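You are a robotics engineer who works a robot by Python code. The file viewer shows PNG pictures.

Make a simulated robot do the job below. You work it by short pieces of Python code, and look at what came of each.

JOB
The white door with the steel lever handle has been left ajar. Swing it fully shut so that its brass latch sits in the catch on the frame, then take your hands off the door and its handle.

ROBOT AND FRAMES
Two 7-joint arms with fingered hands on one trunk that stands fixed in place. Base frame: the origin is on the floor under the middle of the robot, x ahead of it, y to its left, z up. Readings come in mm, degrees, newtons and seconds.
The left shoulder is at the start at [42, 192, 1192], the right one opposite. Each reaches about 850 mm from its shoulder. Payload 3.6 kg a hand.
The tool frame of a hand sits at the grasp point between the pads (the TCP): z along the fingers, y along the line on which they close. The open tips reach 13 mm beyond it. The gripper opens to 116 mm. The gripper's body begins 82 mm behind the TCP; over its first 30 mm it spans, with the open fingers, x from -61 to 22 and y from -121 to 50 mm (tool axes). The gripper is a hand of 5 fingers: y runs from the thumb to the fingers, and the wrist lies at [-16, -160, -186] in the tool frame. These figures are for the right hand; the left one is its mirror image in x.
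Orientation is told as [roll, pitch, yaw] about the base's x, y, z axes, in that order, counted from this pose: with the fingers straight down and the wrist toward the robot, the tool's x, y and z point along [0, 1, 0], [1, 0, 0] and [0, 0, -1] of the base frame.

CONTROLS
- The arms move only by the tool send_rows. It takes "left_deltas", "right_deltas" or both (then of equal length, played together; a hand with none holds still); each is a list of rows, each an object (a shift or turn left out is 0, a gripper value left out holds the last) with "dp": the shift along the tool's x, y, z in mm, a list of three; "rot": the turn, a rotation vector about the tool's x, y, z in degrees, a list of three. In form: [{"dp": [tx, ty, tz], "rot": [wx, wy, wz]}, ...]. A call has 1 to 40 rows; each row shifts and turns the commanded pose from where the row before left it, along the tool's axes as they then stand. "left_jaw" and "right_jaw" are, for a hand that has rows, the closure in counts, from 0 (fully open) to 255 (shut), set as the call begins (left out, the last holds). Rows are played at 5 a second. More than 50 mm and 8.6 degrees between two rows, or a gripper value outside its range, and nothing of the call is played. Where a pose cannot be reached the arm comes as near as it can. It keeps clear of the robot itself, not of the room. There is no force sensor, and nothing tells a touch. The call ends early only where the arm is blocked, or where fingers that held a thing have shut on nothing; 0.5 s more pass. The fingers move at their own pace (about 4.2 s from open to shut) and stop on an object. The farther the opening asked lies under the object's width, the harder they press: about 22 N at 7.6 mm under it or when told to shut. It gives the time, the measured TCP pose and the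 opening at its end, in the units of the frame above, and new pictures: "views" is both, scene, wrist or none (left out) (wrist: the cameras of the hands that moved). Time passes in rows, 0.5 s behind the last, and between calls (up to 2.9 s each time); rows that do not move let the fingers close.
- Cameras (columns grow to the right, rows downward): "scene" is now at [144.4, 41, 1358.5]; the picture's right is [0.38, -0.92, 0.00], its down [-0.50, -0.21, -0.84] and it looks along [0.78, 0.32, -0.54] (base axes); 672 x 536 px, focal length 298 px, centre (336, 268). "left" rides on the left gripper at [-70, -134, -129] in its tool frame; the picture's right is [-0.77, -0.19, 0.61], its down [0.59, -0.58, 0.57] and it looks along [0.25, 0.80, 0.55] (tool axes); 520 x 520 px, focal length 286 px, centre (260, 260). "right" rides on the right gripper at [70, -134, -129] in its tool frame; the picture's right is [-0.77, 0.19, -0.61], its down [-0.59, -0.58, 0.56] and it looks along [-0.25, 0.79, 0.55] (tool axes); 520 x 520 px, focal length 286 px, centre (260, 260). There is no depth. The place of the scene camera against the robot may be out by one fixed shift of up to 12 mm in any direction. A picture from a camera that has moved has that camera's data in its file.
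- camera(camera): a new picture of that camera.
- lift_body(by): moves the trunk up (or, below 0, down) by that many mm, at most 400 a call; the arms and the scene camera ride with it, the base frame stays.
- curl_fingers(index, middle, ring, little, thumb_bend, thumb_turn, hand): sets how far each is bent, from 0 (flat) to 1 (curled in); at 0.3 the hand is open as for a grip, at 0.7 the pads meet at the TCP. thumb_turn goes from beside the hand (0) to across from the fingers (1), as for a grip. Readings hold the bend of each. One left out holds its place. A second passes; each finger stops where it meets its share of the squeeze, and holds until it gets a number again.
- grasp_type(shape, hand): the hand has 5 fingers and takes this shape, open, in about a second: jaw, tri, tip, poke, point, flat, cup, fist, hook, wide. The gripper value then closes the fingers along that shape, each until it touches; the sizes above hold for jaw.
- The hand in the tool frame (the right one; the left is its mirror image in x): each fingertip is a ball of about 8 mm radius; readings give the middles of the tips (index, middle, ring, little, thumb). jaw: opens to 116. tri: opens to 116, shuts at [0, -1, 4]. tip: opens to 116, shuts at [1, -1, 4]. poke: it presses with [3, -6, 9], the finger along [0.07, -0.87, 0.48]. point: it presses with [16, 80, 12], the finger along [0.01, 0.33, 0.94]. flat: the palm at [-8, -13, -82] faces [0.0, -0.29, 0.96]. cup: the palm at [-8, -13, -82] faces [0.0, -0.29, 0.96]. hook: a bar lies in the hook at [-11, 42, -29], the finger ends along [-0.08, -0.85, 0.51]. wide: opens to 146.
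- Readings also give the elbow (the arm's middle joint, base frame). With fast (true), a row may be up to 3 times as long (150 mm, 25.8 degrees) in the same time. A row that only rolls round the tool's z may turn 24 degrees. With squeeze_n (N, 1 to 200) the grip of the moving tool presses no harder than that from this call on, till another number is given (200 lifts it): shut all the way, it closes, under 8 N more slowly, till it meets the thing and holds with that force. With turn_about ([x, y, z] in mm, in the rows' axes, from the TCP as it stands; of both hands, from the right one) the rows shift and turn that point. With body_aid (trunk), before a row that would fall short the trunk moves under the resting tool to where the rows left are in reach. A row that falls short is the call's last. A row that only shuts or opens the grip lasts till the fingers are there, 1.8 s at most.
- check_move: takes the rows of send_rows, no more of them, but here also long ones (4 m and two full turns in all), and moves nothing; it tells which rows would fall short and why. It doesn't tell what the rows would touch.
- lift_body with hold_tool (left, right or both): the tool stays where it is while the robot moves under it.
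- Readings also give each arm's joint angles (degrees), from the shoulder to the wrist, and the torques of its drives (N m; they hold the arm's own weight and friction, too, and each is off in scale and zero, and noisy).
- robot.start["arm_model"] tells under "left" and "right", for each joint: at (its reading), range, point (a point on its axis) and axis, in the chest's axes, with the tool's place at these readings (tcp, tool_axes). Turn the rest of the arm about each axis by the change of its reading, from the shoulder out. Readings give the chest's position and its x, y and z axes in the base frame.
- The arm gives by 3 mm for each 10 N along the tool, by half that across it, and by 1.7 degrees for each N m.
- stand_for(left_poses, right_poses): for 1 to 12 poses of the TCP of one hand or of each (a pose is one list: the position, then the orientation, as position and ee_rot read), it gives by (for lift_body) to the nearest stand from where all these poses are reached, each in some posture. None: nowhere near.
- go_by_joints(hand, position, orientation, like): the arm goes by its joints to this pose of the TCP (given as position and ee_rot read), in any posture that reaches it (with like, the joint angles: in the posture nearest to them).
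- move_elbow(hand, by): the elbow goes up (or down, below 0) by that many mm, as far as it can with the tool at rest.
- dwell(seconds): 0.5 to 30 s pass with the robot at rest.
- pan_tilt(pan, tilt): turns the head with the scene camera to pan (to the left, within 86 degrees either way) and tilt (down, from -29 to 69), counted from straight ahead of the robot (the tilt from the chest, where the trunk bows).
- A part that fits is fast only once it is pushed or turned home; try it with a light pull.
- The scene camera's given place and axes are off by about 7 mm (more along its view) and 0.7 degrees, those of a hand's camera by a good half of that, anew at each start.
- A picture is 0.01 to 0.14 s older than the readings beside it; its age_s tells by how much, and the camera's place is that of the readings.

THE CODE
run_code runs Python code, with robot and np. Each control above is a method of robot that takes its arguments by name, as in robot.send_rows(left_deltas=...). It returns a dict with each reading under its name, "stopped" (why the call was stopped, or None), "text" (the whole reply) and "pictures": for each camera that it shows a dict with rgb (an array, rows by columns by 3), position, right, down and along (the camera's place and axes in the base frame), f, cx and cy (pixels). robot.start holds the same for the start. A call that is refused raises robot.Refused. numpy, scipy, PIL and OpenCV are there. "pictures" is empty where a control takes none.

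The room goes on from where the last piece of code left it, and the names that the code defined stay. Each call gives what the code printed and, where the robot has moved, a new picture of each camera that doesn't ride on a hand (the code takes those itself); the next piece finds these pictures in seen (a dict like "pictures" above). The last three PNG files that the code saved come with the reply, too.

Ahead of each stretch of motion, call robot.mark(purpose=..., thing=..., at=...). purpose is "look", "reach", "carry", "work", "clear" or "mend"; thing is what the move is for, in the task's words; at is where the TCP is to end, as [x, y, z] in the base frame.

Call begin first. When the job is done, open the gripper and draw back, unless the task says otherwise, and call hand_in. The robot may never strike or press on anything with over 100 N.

Request:
begin()

```text
The code runs in /workdir/runs/start0.
t: 0.0
left_position: [360.7, 476.8, 1149.2]
left_ee_rot: [0.0, -0.1, 0.1]
left_opening: 115.9
left_shape: jaw
left_bend: [0.3, 0.3, 0.3, 0.3, 0.3, 0.98]
left_fingertips: [[-8.5, 66.2, 5.7], [9.5, 66.3, 5.5], [28.2, 65.3, 0.0], [44.3, 65.3, -20.3], [-0.5, -66.6, 4.3]]
left_joint angles: [-13.5, 70.7, 64.9, 115.8, 85.5, -90.9, 6.1]
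left_joint torques: [4.25, 13.47, 6.87, -0.08, -0.22, 1.75, 0.15]
left_elbow: [12.3, 495.0, 1119.3]
right_position: [599.0, -28.4, 1190.4]
right_ee_rot: [0.0, 0.0, 0.0]
right_opening: 115.8
right_shape: jaw
right_bend: [0.3, 0.3, 0.3, 0.3, 0.3, 0.98]
right_fingertips: [[8.9, 65.6, 5.8], [-10.8, 67.0, 4.5], [-27.8, 65.3, -0.1], [-44.3, 66.3, -20.1], [-0.3, -67.2, 4.5]]
right_joint angles: [88.1, 39.8, -39.6, 100.3, 47.6, -103.7, 60.1]
right_joint torques: [17.25, 5.9, 7.08, 0.59, -1.3, 0.85, -0.11]
right_elbow: [369.0, -280.3, 1226.1]
trunk travel left (down, up): [-386.0, 377.0]
chest position: [27.1, 0.5, 1192.9]
chest axes: [[0.996, 0.0, -0.0889], [0.0, 1.0, -0.0003], [0.0889, 0.0003, 0.996]]
head pan, tilt: [22.5, 32.5]
at 0 s; pictures: scene
```

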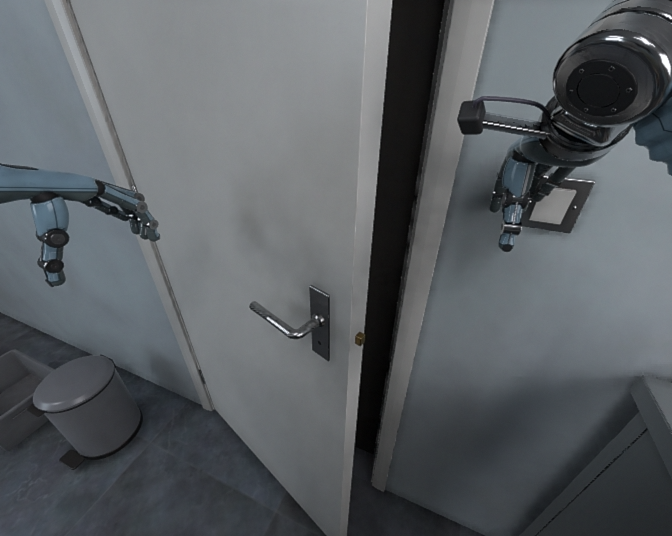

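```python
from PIL import Image
import json
print(robot.start.keys())
print(json.dumps(robot.start['arm_model'],default=lambda o: np.array(o).tolist()))
P0=robot.start['pictures']['scene']
print({k:v for k,v in P0.items() if k!='rgb'})
Image.fromarray(P0['rgb']).resize((1344,1072),Image.LANCZOS).save('s0.png')
L0=robot.camera(camera='left')['pictures']['left']
R0=robot.camera(camera='right')['pictures']['right']
for n,p in (('l0',L0),('r0',R0)):
    print({k:v for k,v in p.items() if k!='rgb'})
    Image.fromarray(p['rgb']).resize((1040,1040),Image.LANCZOS).save(n+'.png')
```

```text
dict_keys(['stopped', 'text', 't', 'left_position', 'left_ee_rot', 'left_opening', 'left_shape', 'left_bend', 'left_fingertips', 'left_joint angles', 'left_joint torques', 'left_elbow', 'right_position', 'right_ee_rot', 'right_opening', 'right_shape', 'right_bend', 'right_fingertips', 'right_joint angles', 'right_joint torques', 'right_elbow', 'trunk travel left (down, up)', 'chest position', 'chest axes', 'head pan, tilt', 'pictures', 'arm_model'])
{"left": {"at": [-13.53, 70.68, 64.91, 115.77, 85.45, -90.86, 6.12], "range": [[-66.0, 170.0], [-23.0, 147.0], [-147.0, 147.0], [2.0, 144.0], [-164.0, 164.0], [-115.0, 115.0], [-172.0, 172.0]], "point": [[19.7, 124.2, 0.1], [14.9, 192.1, 0.7], [1.9, 280.0, -28.8], [-11.5, 494.8, -75.9], [46.2, 513.8, -0.7], [160.7, 492.9, 156.8], [204.7, 492.9, 123.8]], "axis": [[0.0001, -0.9552, -0.2958], [0.9723, 0.0692, -0.2231], [0.1391, -0.9389, 0.3148], [0.801, -0.0802, -0.5932], [-0.5848, 0.1067, -0.8041], [-0.0639, -0.9943, -0.0855], [-0.7997, -0.0002, 0.6004]], "slides": [false, false, false, false, false, false, false], "tcp": [336.7, 476.8, -14.6], "tool_axes": [[0.0, 1.0, 0.0003], [0.996, 0.0, 0.089], [0.089, 0.0003, -0.996]]}, "right": {"at": [88.12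, 39.8, -39.62, 100.27, 47.64, -103.71, 60.06], "range": [[-66.0, 170.0], [-23.0, 147.0], [-147.0, 147.0], [2.0, 144.0], [-164.0, 164.0], [-115.0, 115.0], [-172.0, 172.0]], "point": [[19.7, -125.0, 0.1], [39.7, -187.2, 18.6], [126.1, -222.5, 26.6], [335.5, -281.7, 61.3], [372.7, -210.8, 115.5], [392.5, -45.9, 219.3], [436.5, -45.9, 186.3]], "axis": [[-0.0001, -0.9554, 0.2952], [-0.0325, -0.2951, -0.9549], [0.9226, -0.3763, 0.0849], [-0.2754, -0.4884, 0.828], [0.1013, 0.8418, 0.5302], [0.5209, -0.4989, 0.6926], [0.7995, 0.0007, -0.6007]], "slides": [false, false, false, false, false, false, false], "tcp": [568.5, -29.6, 47.9], "tool_axes": [[-0.0007, 1.0, 0.0003], [0.9961, 0.0006, 0.0885], [0.0885, 0.0004, -0.9961]]}}
{'position': array([ 144.4,   41. , 1358.5]), 'right': array([ 3.824e-01, -9.240e-01,  2.000e-04]), 'down': array([-0.4972, -0.2059, -0.8429]), 'along': array([ 0.7788,  0.3222, -0.5381]), 'f': 297.8, 'cx': 336.0, 'cy': 268.0, 'age_s': 0.053}
{'position': array([ 227.8,  407.9, 1277. ]), 'right': array([-0.1886, -0.7693, -0.6104]), 'down': array([-0.5764,  0.59  , -0.5654]), 'along': array([ 0.7951,  0.2453, -0.5547]), 'f': 285.7, 'cx': 260.0, 'cy': 260.0, 'age_s': 0.027}
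{'position': array([ 463.9,   40.3, 1318.6]), 'right': array([ 0.187 , -0.7685,  0.6119]), 'down': array([-0.5763, -0.5902, -0.5652]), 'along': array([ 0.7955, -0.247 , -0.5533]), 'f': 285.7, 'cx': 260.0, 'cy': 260.0, 'age_s': 0.025}
at 0 s; pictures: s0.png, l0.png, r0.png
```

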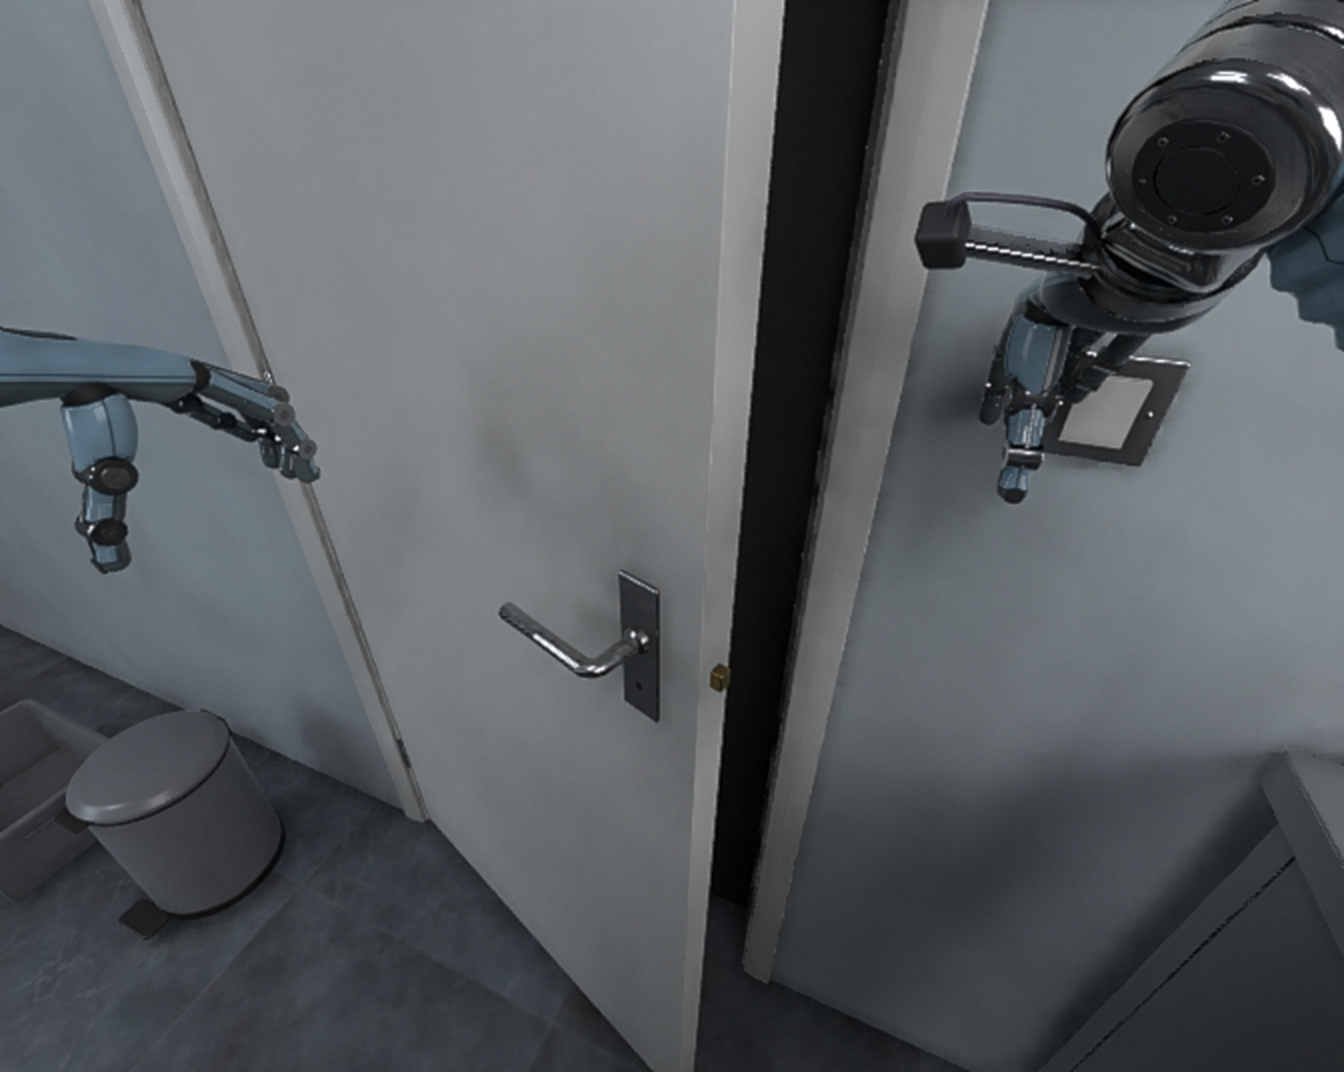

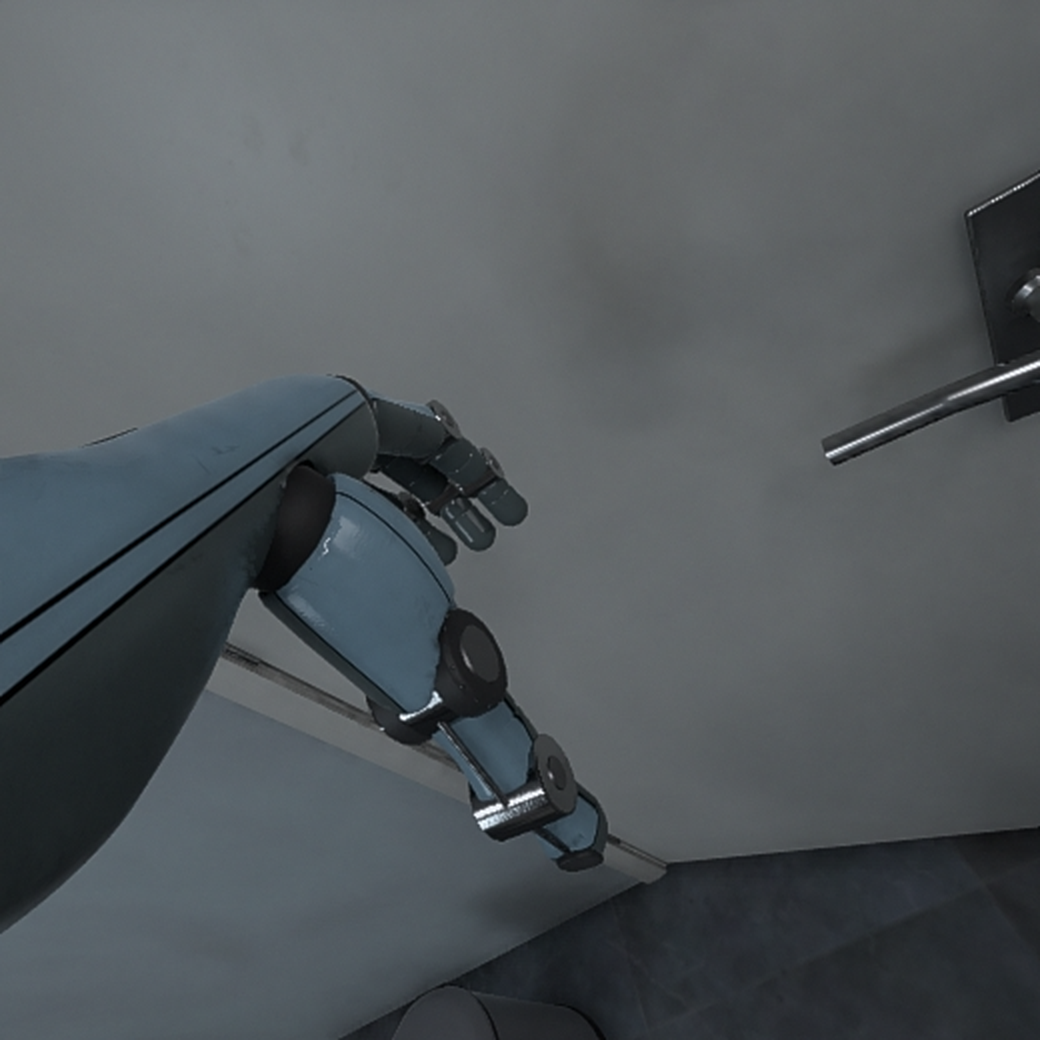

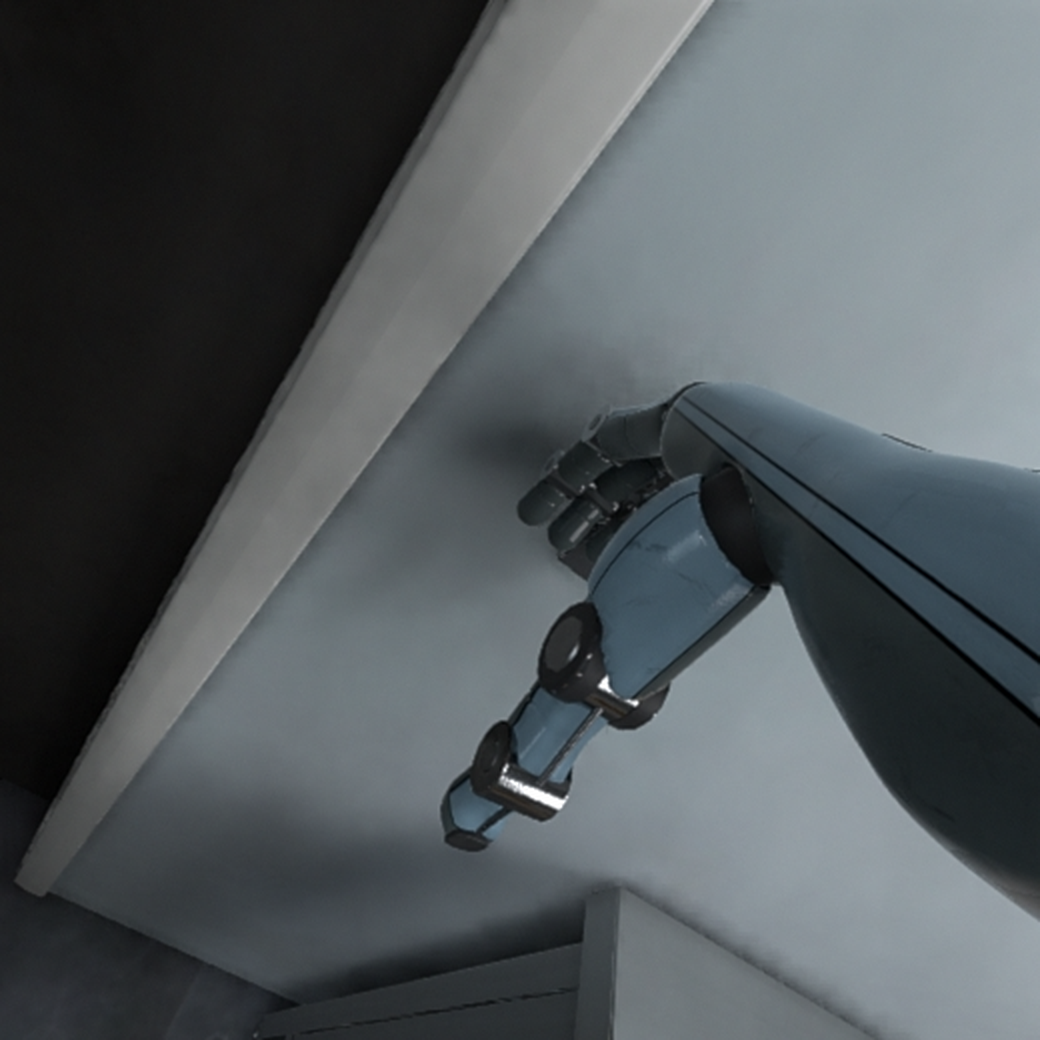

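```python
def ray(p,u,v):
    d=p['along']+p['right']*(u-p['cx'])/p['f']+p['down']*(v-p['cy'])/p['f']
    return np.array(p['position'],float), d/np.linalg.norm(d)
def onz(p,u,v,z=0):
    o,d=ray(p,u,v); return o+d*(z-o[2])/d[2]
def tri(*obs):
    A=np.zeros((3,3));b=np.zeros(3)
    rs=[ray(*o) for o in obs]
    for o,d in rs:
        M=np.eye(3)-np.outer(d,d);A+=M;b+=M@o
    x=np.linalg.solve(A,b)
    return x,[round(float(np.linalg.norm(np.cross(x-o,d))),1) for o,d in rs]
def proj(p,X):
    d=np.array(X,float)-p['position']
    z=d@p['along']
    return np.array([p['cx']+p['f']*(d@p['right'])/z,p['cy']+p['f']*(d@p['down'])/z]).T
from PIL import ImageDraw
def crop(p,box,s,name,gain=1.0,grid=10):
    im=Image.fromarray(np.clip(p['rgb'].astype(float)*gain,0,255).astype('uint8')).crop(box)
    im=im.resize((im.width*s,im.height*s),Image.BICUBIC)
    d=ImageDraw.Draw(im)
    for x in range((box[0]//grid+1)*grid,box[2],grid):
        d.line([((x-box[0])*s,0),((x-box[0])*s,8)],fill='yellow'); d.text(((x-box[0])*s+2,8),str(x),fill='yellow')
    for y in range((box[1]//grid+1)*grid,box[3],grid):
        d.line([(0,(y-box[1])*s),(8,(y-box[1])*s)],fill='yellow'); d.text((10,(y-box[1])*s-4),str(y),fill='yellow')
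    im.save(name)
crop(P0,(240,270,420,380),7,'a.png',1.5)
crop(L0,(390,70,520,250),6,'b.png',1.5)
crop(P0,(340,315,410,365),16,'c.png',2.0)
print('hinge floor',onz(P0,214,410),onz(L0,333,432))
print('door bottom',onz(P0,326,535,8),onz(L0,519,414,8))
print('frame right bottom',onz(P0,372,484),onz(P0,385,491),onz(R0,8,441),onz(R0,22,447))
print('wall floor',onz(P0,0,313),onz(P0,200,403),onz(P0,485,535))
print('tip',tri((P0,252,305),(L0,414,226)))
print('plate top left',tri((P0,310,285.5),(L0,483,107)))
print('plate bottom left',tri((P0,312,349),(L0,504,210)))
```

```text
hinge floor [700.83601558 911.72801553   0.        ] [713.66757032 898.66590294   0.        ]
door bottom [478.60625562 217.00851915   8.        ] [509.32410582 287.46947844   8.        ]
frame right bottom [693.25966338 113.28058893   0.        ] [689.77963145  59.5688375    0.        ] [705.11573205  92.04144014   0.        ] [705.46020393  46.63755239   0.        ]
wall floor [ 699.92023619 2762.53578264    0.        ] [ 703.52457313 1001.73108532    0.        ] [ 695.00580951 -299.97362454    0.        ]
tip (array([ 464.56867591,  333.25348621, 1021.96317111]), [0.9, 0.9])
plate top left (array([ 485.37282811,  226.78701898, 1079.8177041 ]), [0.8, 0.8])
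plate bottom left (array([482.829676  , 228.67568728, 936.26938315]), [1.0, 1.0])
at 0 s; pictures: a.png, b.png, c.png
```

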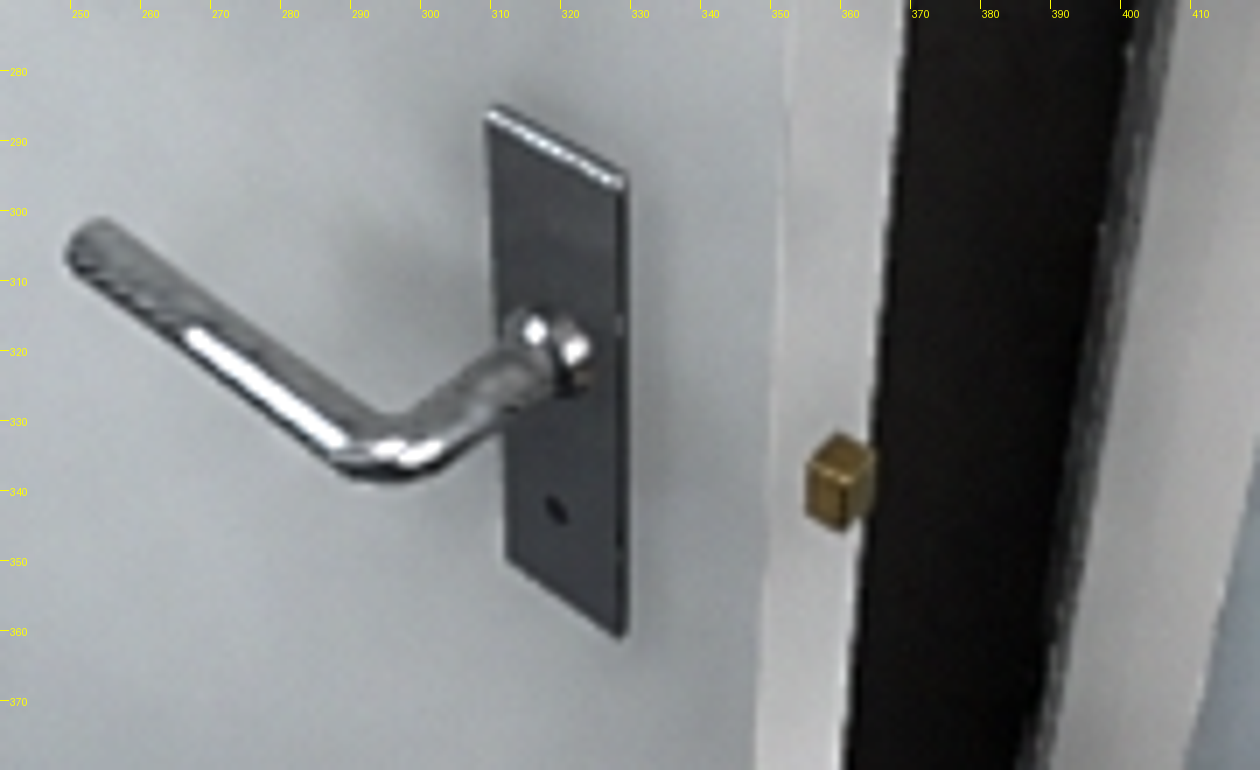

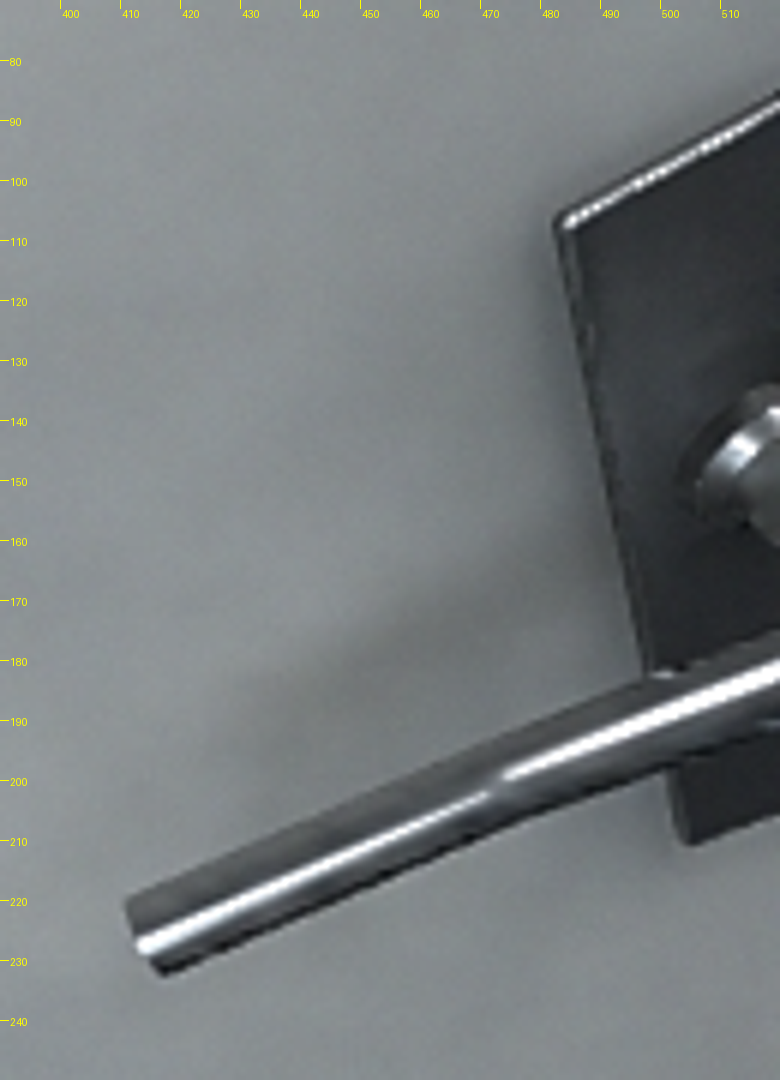

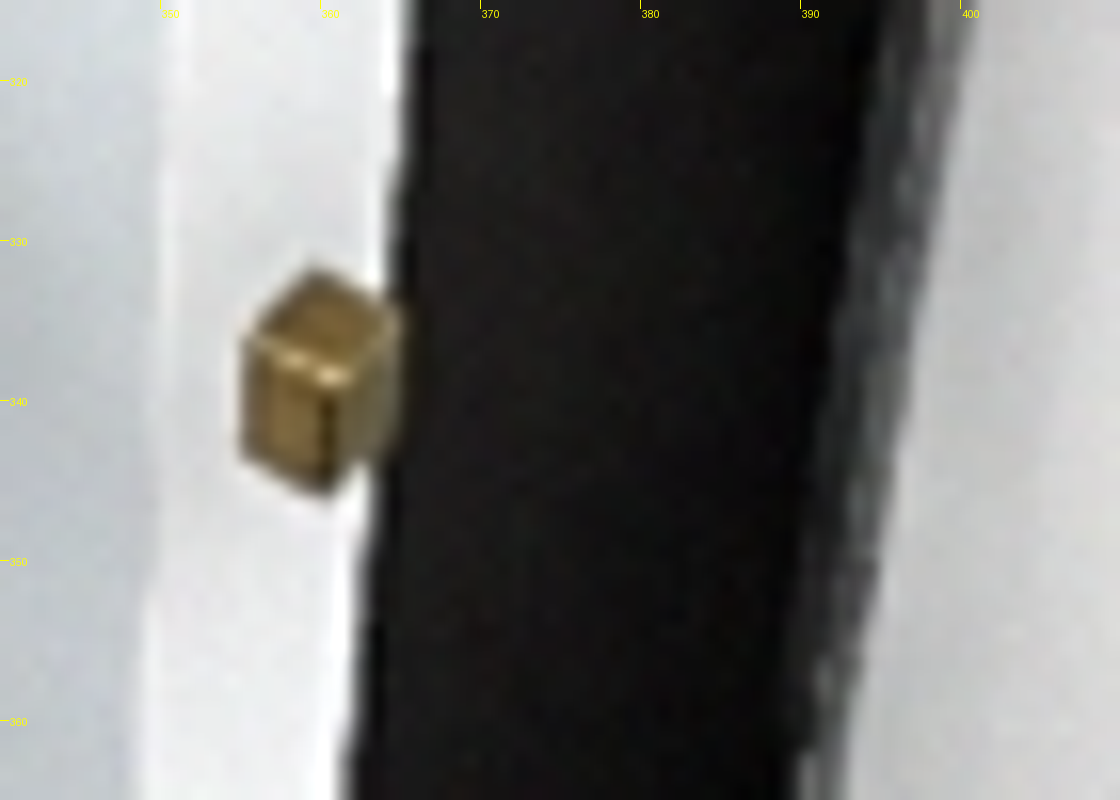

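```python
def gam(p,g=0.55):
    q=dict(p); q['rgb']=(255*(p['rgb']/255.)**g).astype('uint8'); return q
crop(gam(P0),(320,200,470,536),4,'a.png',1.0,20)
crop(gam(P0),(170,340,250,430),10,'b.png',1.0,10)
crop(gam(R0),(0,0,380,470),3,'c.png',1.0,20)
tip,_=tri((P0,252.3,304.5),(L0,413.8,226.3));print(tip,_)
ptl,_=tri((P0,309.3,286.3),(L0,484,107));print(ptl,_)
pbl,_=tri((P0,312.2,349.5),(L0,505,210.5));print(pbl,_)
print('ptr',onz(P0,328.6,296.5,ptl[2]),'pbr',onz(P0,328.6,361.3,pbl[2]))
for uv in [(270,318),(288,331.5),(294,334),(302,332),(312,324),(318.5,320)]:
    print(uv,onz(P0,*uv,tip[2]))
for uv in [(440,214.5),(470,201),(500,190),(519,183.5)]:
    print(uv,onz(L0,*uv,tip[2]))
```

```text
[ 465.34522299  333.44971551 1021.74558823] [0.4, 0.4]
[ 483.55119114  227.00502233 1079.94151435] [1.3, 1.3]
[482.33699699 228.13848243 935.39207791] [0.8, 0.8]
ptr [ 469.30123073  187.51333874 1079.94151435] pbr [468.00156798 189.02881061 935.39207791]
(270, 318) [ 446.92043955  284.9755544  1021.74558823]
(288, 331.5) [ 431.09224005  241.41526838 1021.74558823]
(294, 334) [ 429.93549702  230.00926894 1021.74558823]
(302, 332) [ 438.55777771  220.52424385 1021.74558823]
(312, 324) [ 460.78627195  214.03612605 1021.74558823]
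(318.5, 320) [ 473.39851784  208.34443758 1021.74558823]
(440, 214.5) [ 458.66160377  307.70545291 1021.74558823]
(470, 201) [ 451.06838343  280.64645546 1021.74558823]
(500, 190) [ 441.55161738  258.00558581 1021.74558823]
(519, 183.5) [ 435.50815183  245.11826921 1021.74558823]
at 0 s; pictures: a.png, b.png, c.png
```

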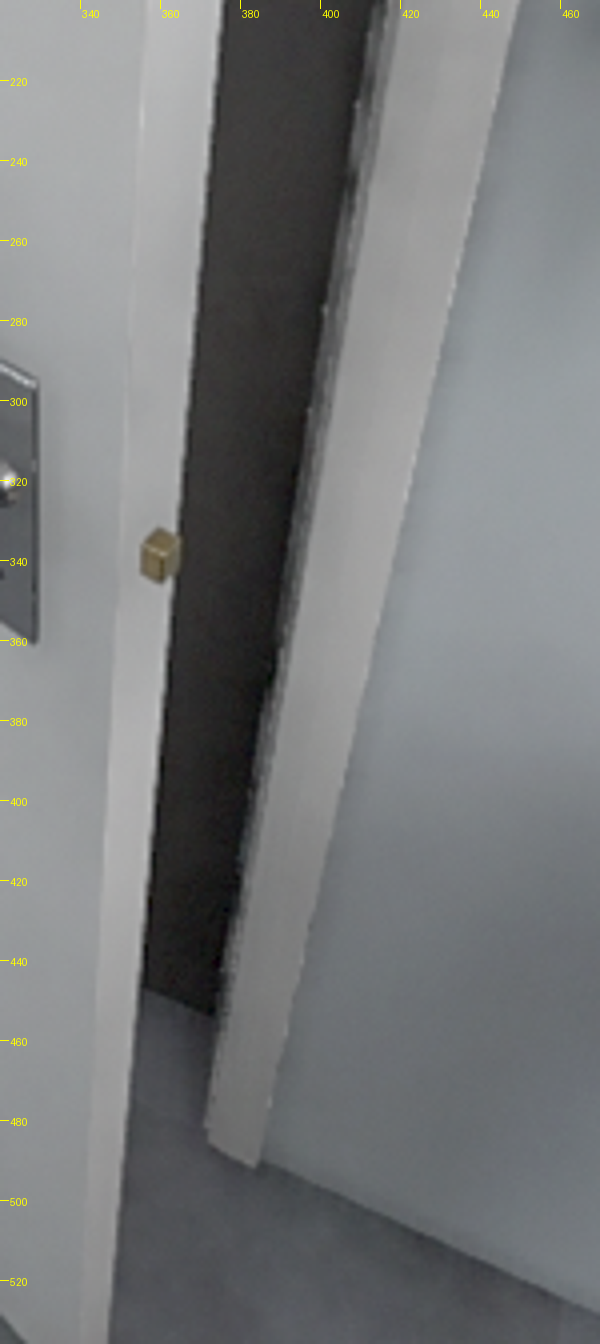

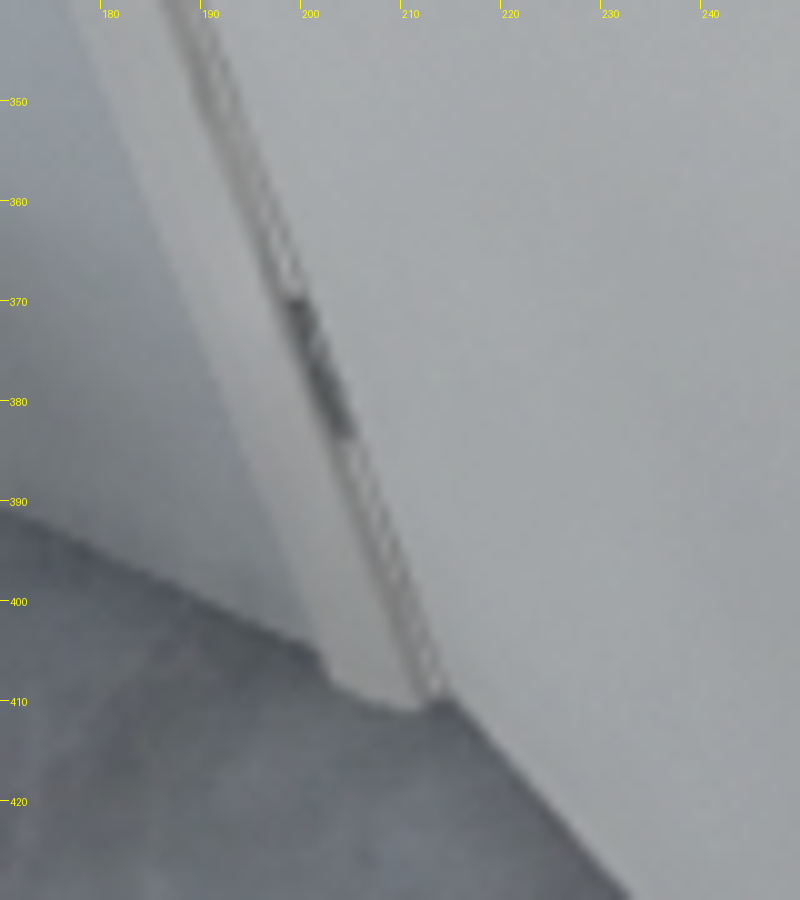

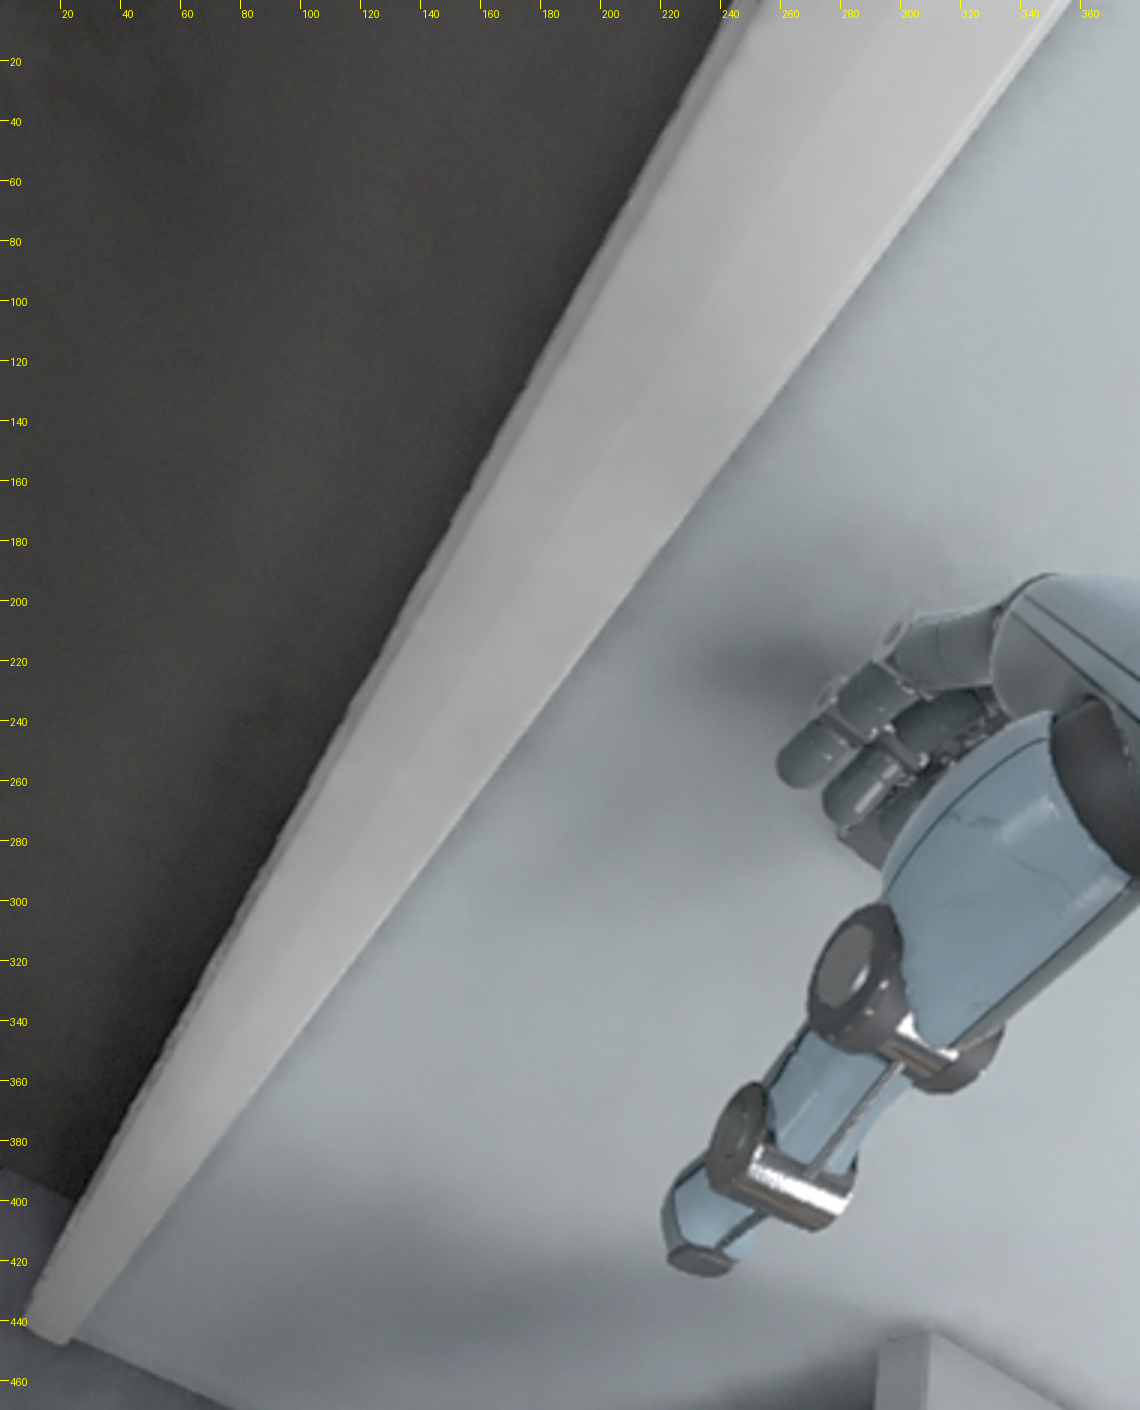

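```python
from scipy.spatial.transform import Rotation as Rot, Slerp
RB=np.array([[0,1,0],[1,0,0],[0,0,-1.]]).T
def R_of(e): return Rot.from_euler('xyz',e,degrees=True).as_matrix()@RB
def e_of(R): return Rot.from_matrix(R@RB.T).as_euler('xyz',degrees=True)
def rv(ax,deg): return Rot.from_rotvec(np.array(ax,float)/np.linalg.norm(ax)*np.radians(deg)).as_matrix()
def rows_of(start,poses):
    p,R=start; out=[]
    for q,Q in poses:
        out.append({'dp':(R.T@(q-p)).tolist(),'rot':np.degrees(Rot.from_matrix(R.T@Q).as_rotvec()).tolist()})
        p,R=q,Q
    return out
def ease(n): 
    t=np.arange(1,n+1)/n; return 0.5*t+0.5*(3*t*t-2*t**3)
def line(a,b,n):
    s=Slerp([0,1],Rot.from_matrix([a[1],b[1]]))
    return [(a[0]+(b[0]-a[0])*t,s(min(t,1)).as_matrix()) for t in ease(n)]
def about(pose,c,ax,deg):
    M=rv(ax,deg); return (c+M@(pose[0]-c),M@pose[1])
Z=np.array([0,0,1.])
H=np.array([708,903,0.]); S=np.array([476.4,207.5,1022.])
th=18.3
tv=np.array([np.sin(np.radians(th)),np.cos(np.radians(th)),0]); nv=np.array([-tv[1],tv[0],0])
Rg=R_of([0,-78,-th])
G=(S+75*tv+51*nv-4*Rg[:,2],Rg)
PRE=(G[0]-70*Rg[:,2],Rg)
cur=(np.array(robot.start['left_position']),R_of(robot.start['left_ee_rot']))
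path=line(cur,PRE,13)+line(PRE,G,3)
T=[about(G,S,nv,a) for a in np.linspace(0,42,7)[1:]]
C=[about(T[-1],H,Z,a) for a in np.linspace(0,th+0.5,8)[1:]]
U=[about(about(G,S,nv,a),H,Z,th+0.5) for a in np.linspace(42,0,7)[1:]]
print(PRE[0],G[0],T[-1][0],C[-1][0],U[-1][0])
r=robot.check_move(left_deltas=rows_of(cur,path+T+C+U)); print(r['text'])
# fingertips in the pictures, for the cameras' offsets
def tips(r,h):
    return np.array(r[h+'_position'])+np.array(r[h+'_fingertips'])@R_of(r[h+'_ee_rot']).T
def over(p,box,s,name,pts,g=0.7,rad=None):
    im=Image.fromarray(gam(p,g)['rgb']).crop(box); im=im.resize((im.width*s,im.height*s),Image.BICUBIC); d=ImageDraw.Draw(im)
    for X in pts:
        u,v=proj(p,X); x,y=(u-box[0])*s,(v-box[1])*s
        d.ellipse([x-2,y-2,x+2,y+2],fill='red')
        if rad:
            q=rad*p['f']/((X-p['position'])@p['along'])*s; d.ellipse([x-q,y-q,x+q,y+q],outline='lime')
    for x in range((box[0]//10+1)*10,box[2],10 if s>4 else 20):
        d.line([((x-box[0])*s,0),((x-box[0])*s,8)],fill='yellow'); d.text(((x-box[0])*s+2,8),str(x),fill='yellow')
    for y in range((box[1]//10+1)*10,box[3],10 if s>4 else 20):
        d.line([(0,(y-box[1])*s),(8,(y-box[1])*s)],fill='yellow'); d.text((10,(y-box[1])*s-4),str(y),fill='yellow')
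    im.save(name)
over(P0,(20,190,180,300),7,'a.png',tips(robot.start,'left'),rad=8)
over(P0,(470,170,550,270),8,'b.png',tips(robot.start,'right'),rad=8)
over(L0,(190,220,330,450),5,'c.png',tips(robot.start,'left'),rad=8)
```

```text
[ 382.80654411  317.44821767 1037.38546512] [ 447.81402183  295.94904995 1022.83164676] [441.93995841 278.18752302 972.43323851] [657.49008577 225.77970668 972.43323851] [ 657.32683273  244.48665213 1022.83164676]
left hand would fall short: row 24, 25, 26, 27, 28, 29 (row 24: the arm would meet the robot's body; short by 9.0 mm and 1.0 degrees; another posture of the arm reaches the last pose; with body_aid the robot looks for a place from which the rows are in reach)
left fingertips at the last pose, as now bent (base frame): [[675.0, 235.0, 1086.0], [675.0, 254.0, 1086.0], [670.0, 272.0, 1087.0], [650.0, 288.0, 1091.0], [646.0, 244.0, 956.0]]
at 0 s; pictures: scene, a.png, b.png, c.png
```

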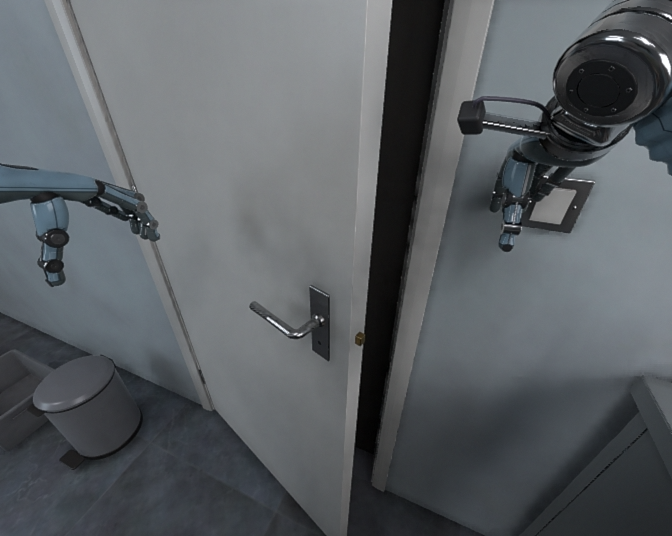

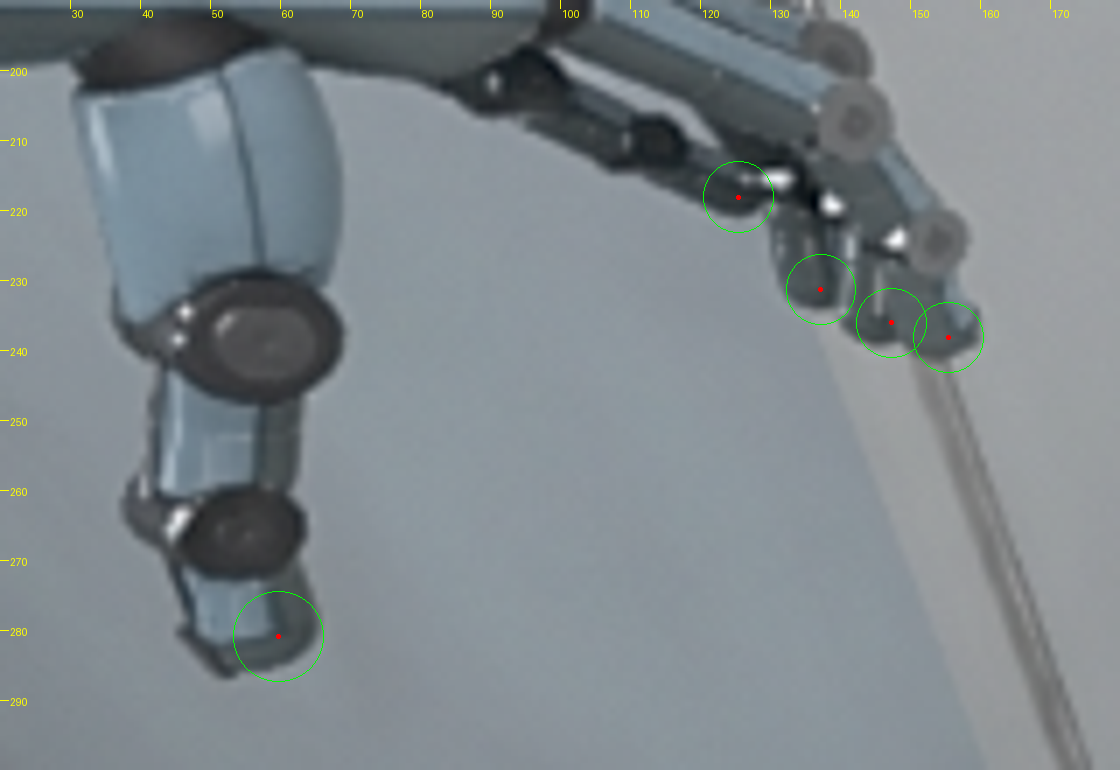

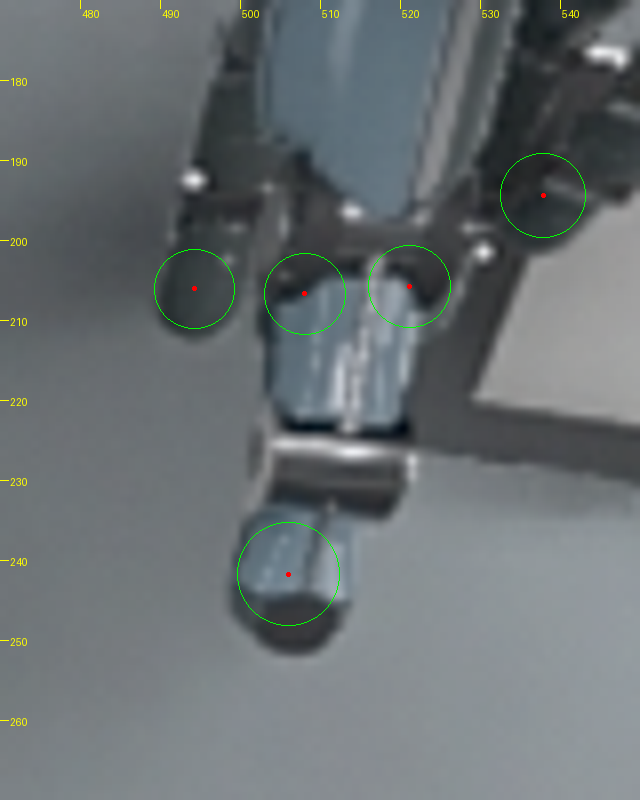

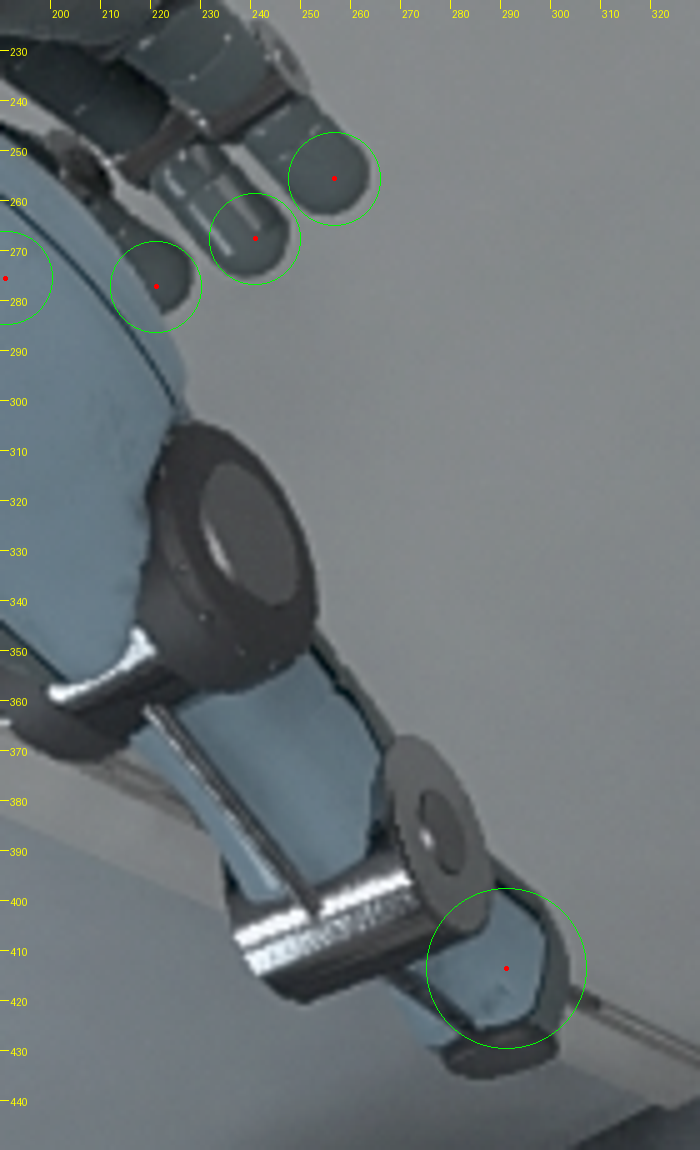

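```python
def plan(phi,ang,s=75,follow=1.0,pre_roll=0):
    Rg=rv(nv,pre_roll)@R_of([0,-90+phi,-th])
    G=(S+s*tv+51*nv-4*Rg[:,2],Rg)
    PRE=(G[0]-70*Rg[:,2],Rg)
    path=line(cur,PRE,13)+line(PRE,G,3)
    tn=lambda a:(about(G,S,nv,a)[0],about(G,S,nv,a*follow)[1])
    T=[tn(a) for a in np.linspace(0,ang,7)[1:]]
    C=[about(T[-1],H,Z,a) for a in np.linspace(0,th+0.5,8)[1:]]
    U=[about(tn(a),H,Z,th+0.5) for a in np.linspace(ang,0,7)[1:]]
    return path+T+C+U
for phi in (0,12,20,28,35,45):
    for ang in (30,38,45):
        r=robot.check_move(left_deltas=rows_of(cur,plan(phi,ang))); print(phi,ang,r['text'].split('\n')[0][:200])
print(r.keys())
```

```text
0 30 left hand would fall short: row 23, 24, 25, 26, 27, 28, 29, 30, 31, 32, 33 (row 23: the arm would meet the robot's body; short by 26.0 mm and 2.0 degrees; another posture of the arm reaches the last p
0 38 left hand would fall short: row 22, 23, 24, 25, 26, 27, 28, 29, 30, 31, 32, 33 (row 22: the arm would meet the robot's body; short by 10.0 mm and 8.0 degrees; another posture of the arm reaches the la
0 45 left hand would fall short: row 21, 22, 23, 24, 25, 26, 27, 28, 29, 30, 31, 32, 33 (row 21: the arm would meet the robot's body; short by 9.0 mm and 7.0 degrees; another posture of the arm reaches the
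12 30 left hand would fall short: row 26, 27, 28, 29 (row 26: the arm would meet the robot's body; short by 9.0 mm and 1.0 degrees; another posture of the arm reaches the last pose; with body_aid the robot 
12 38 left hand would fall short: row 25, 26, 27, 28, 29 (row 25: the arm would meet the robot's body; short by 20.0 mm and 2.0 degrees; another posture of the arm reaches the last pose; with body_aid the r
12 45 left hand would fall short: row 24, 25, 26, 27, 28, 29 (row 24: the arm would meet the robot's body; short by 27.0 mm and 2.0 degrees; another posture of the arm reaches the last pose; with body_aid t
20 30 left hand would fall short: row 27, 28 (row 27: the arm would meet the robot's body; short by 7.0 mm and 1.0 degrees; another posture of the arm reaches the last pose; with body_aid the robot looks fo
20 38 left hand would fall short: row 26, 27, 28, 29 (row 26: the arm would meet the robot's body; short by 8.0 mm and 1.0 degrees; another posture of the arm reaches the last pose; with body_aid the robot 
20 45 left hand would fall short: row 26, 27, 28, 29 (row 26: the arm would meet the robot's body; short by 31.0 mm and 3.0 degrees; another posture of the arm reaches the last pose; with body_aid the robot
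28 30 every row is in reach
28 38 left hand would fall short: row 29 (row 29: the arm would meet the robot's body; short by 9.0 mm and 1.0 degrees; another posture of the arm reaches the last pose; with body_aid the robot looks for a 
28 45 every row is in reach
35 30 every row is in reach
35 38 every row is in reach
35 45 every row is in reach
45 30 every row is in reach
45 38 every row is in reach
45 45 every row is in reach
dict_keys(['stopped', 'text', 'every row is in reach', 'left fingertips at the last pose, as now bent (base frame)', 'pictures'])
at 0 s; pictures: scene
```

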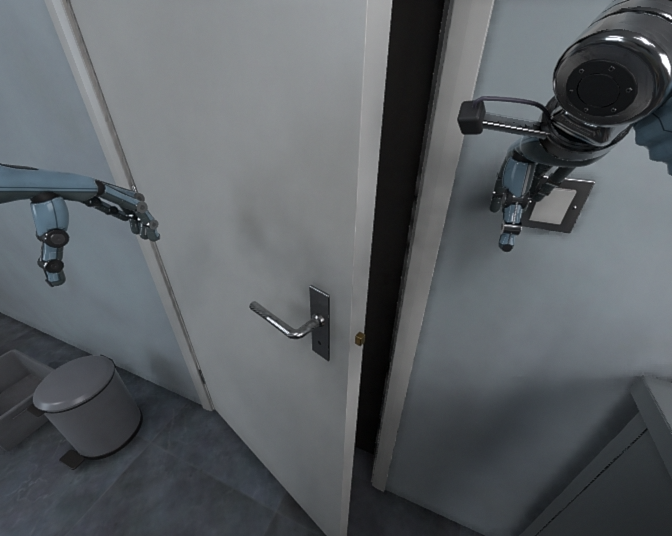

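```python
def plan(phi,ang,psi,s=78):
    Rg=R_of([0,-90+phi,-th])@rv([0,1,0],-psi)
    G=(S+s*tv+51*nv-4*Rg[:,2],Rg)
    PRE=(G[0]-70*Rg[:,2],Rg)
    path=line(cur,PRE,13)+line(PRE,G,3)
    tn=lambda a:about(G,S,nv,a)
    T=[tn(a) for a in np.linspace(0,ang,8)[1:]]
    C=[about(T[-1],H,Z,a) for a in np.linspace(0,th+1.5,8)[1:]]
    U=[about(tn(a),H,Z,th+1.5) for a in np.linspace(ang,0,8)[1:]]
    return path+T+C+U
for psi in (8,14):
  for phi in (15,20,25,30):
    out=[]
    for ang in (30,38,45,55):
        pl=plan(phi,ang,psi)
        r=robot.check_move(left_deltas=rows_of(cur,pl)); out.append(r['text'].split('\n')[0].replace('left hand would fall short:','')[:32])
    print(psi,phi,out,(pl[29][0]+pl[29][1]@[16,-160,-186]).round())
def onplane(p,u,v,X,n):
    o,d=ray(p,u,v); return o+d*((np.array(X)-o)@n)/(d@n)
for uv in [(100,187),(142,207),(154,224),(155,238)]:
    print(cur[1].T@(onplane(P0,*uv,[0,462,0],np.array([0,1,0]))-cur[0]))
```

```text
8 15 ['every row is in reach', ' row 28, 29, 30 (row 28: the arm', ' row 27, 28, 29, 30 (row 27: the', ' row 25, 26, 27, 28, 29, 30 (row'] [454. 145. 862.]
8 20 ['every row is in reach', ' row 28 (row 28: the arm would m', ' row 27, 28, 29, 30 (row 27: the', ' row 26, 27, 28, 29, 30 (row 26:'] [445. 161. 874.]
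8 25 ['every row is in reach', 'every row is in reach', ' row 28 (row 28: the arm would m', ' row 27, 28, 29, 30 (row 27: the'] [438. 177. 885.]
8 30 ['every row is in reach', 'every row is in reach', 'every row is in reach', ' row 29 (row 29: the arm would m'] [433. 194. 897.]
14 15 ['every row is in reach', 'every row is in reach', ' row 27, 28, 29, 30 (row 27: the', ' row 25, 26, 27, 28, 29, 30 (row'] [459. 155. 846.]
14 20 ['every row is in reach', 'every row is in reach', 'every row is in reach', ' row 27, 28, 29, 30 (row 27: the'] [450. 170. 857.]
14 25 ['every row is in reach', 'every row is in reach', 'every row is in reach', ' row 28, 29, 30 (row 28: the arm'] [443. 186. 868.]
14 30 ['every row is in reach', 'every row is in reach', 'every row is in reach', ' row 29 (row 29: the arm would m'] [437. 203. 880.]
[-14.82675427  15.47694849 -92.1258855 ]
[-14.90268072  58.90596786 -49.92447869]
[-14.9179332   67.59159027 -19.32437632]
[-14.90699056  61.28506738   1.79036826]
at 0 s; pictures: scene
```

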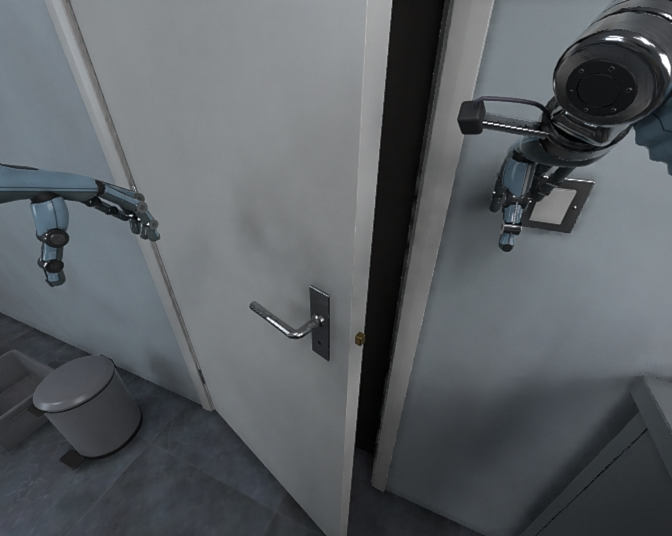

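```python
Rg=R_of([0,-60,-th])@rv([0,1,0],-8)
G=(S+78*tv+51*nv-4*Rg[:,2],Rg)
PRE=(G[0]-55*Rg[:,2],Rg)
def show(r):
    for k in ('stopped','t','left_position','left_ee_rot','left_opening','left_bend','left_fingertips','left_joint angles','left_joint torques','left_elbow','right_position','chest position'): print(k,r.get(k))
log=[]
def go(poses,jaw=None,views='both',**kw):
    global cur
    a=dict(left_deltas=rows_of(cur,poses),views=views,**kw)
    if jaw is not None: a['left_jaw']=jaw
    r=robot.send_rows(**a); cur=poses[-1]; log.append(r); show(r)
    print('cmd',cur[0].round(1),e_of(cur[1]).round(1),'err',(np.array(r['left_position'])-cur[0]).round(1))
    return r
robot.mark(purpose='reach',thing='steel lever handle',at=G[0].tolist())
r1=go(line(cur,PRE,12),jaw=135)
P1,L1=r1['pictures']['scene'],r1['pictures']['left']
pts=[tip,ptl,pbl,S]+[S+s*tv+51*nv for s in (0,20,40,60,78,100)]
over(L1,(0,0,520,520),2,'a.png',pts)
over(P1,(160,240,420,440),4,'b.png',pts)
```

```text
stopped None
t 3.0
left_position [408.0, 322.3, 1050.2]
left_ee_rot [-7.7, -59.9, -18.4]
left_opening 54.9
left_bend [0.51, 0.51, 0.51, 0.51, 0.51, 1.0]
left_fingertips [[-9.1, 34.9, 5.5], [9.6, 35.0, 4.3], [26.6, 36.1, 0.5], [44.2, 39.2, -16.5], [0.7, -36.3, 5.2]]
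left_joint angles [-6.8, 7.9, 47.9, 121.8, 111.1, -59.8, -62.4]
left_joint torques [4.91, 5.58, 2.59, 3.99, 0.91, 0.63, 0.11]
left_elbow [-0.8, 258.4, 887.8]
right_position [599.0, -28.6, 1190.6]
chest position [27.1, 0.4, 1192.7]
cmd [ 407.   321.3 1051.2] [ -8.  -60.  -18.3] err [ 1.  1. -1.]
at 3 s; pictures: scene, a.png, b.png
```

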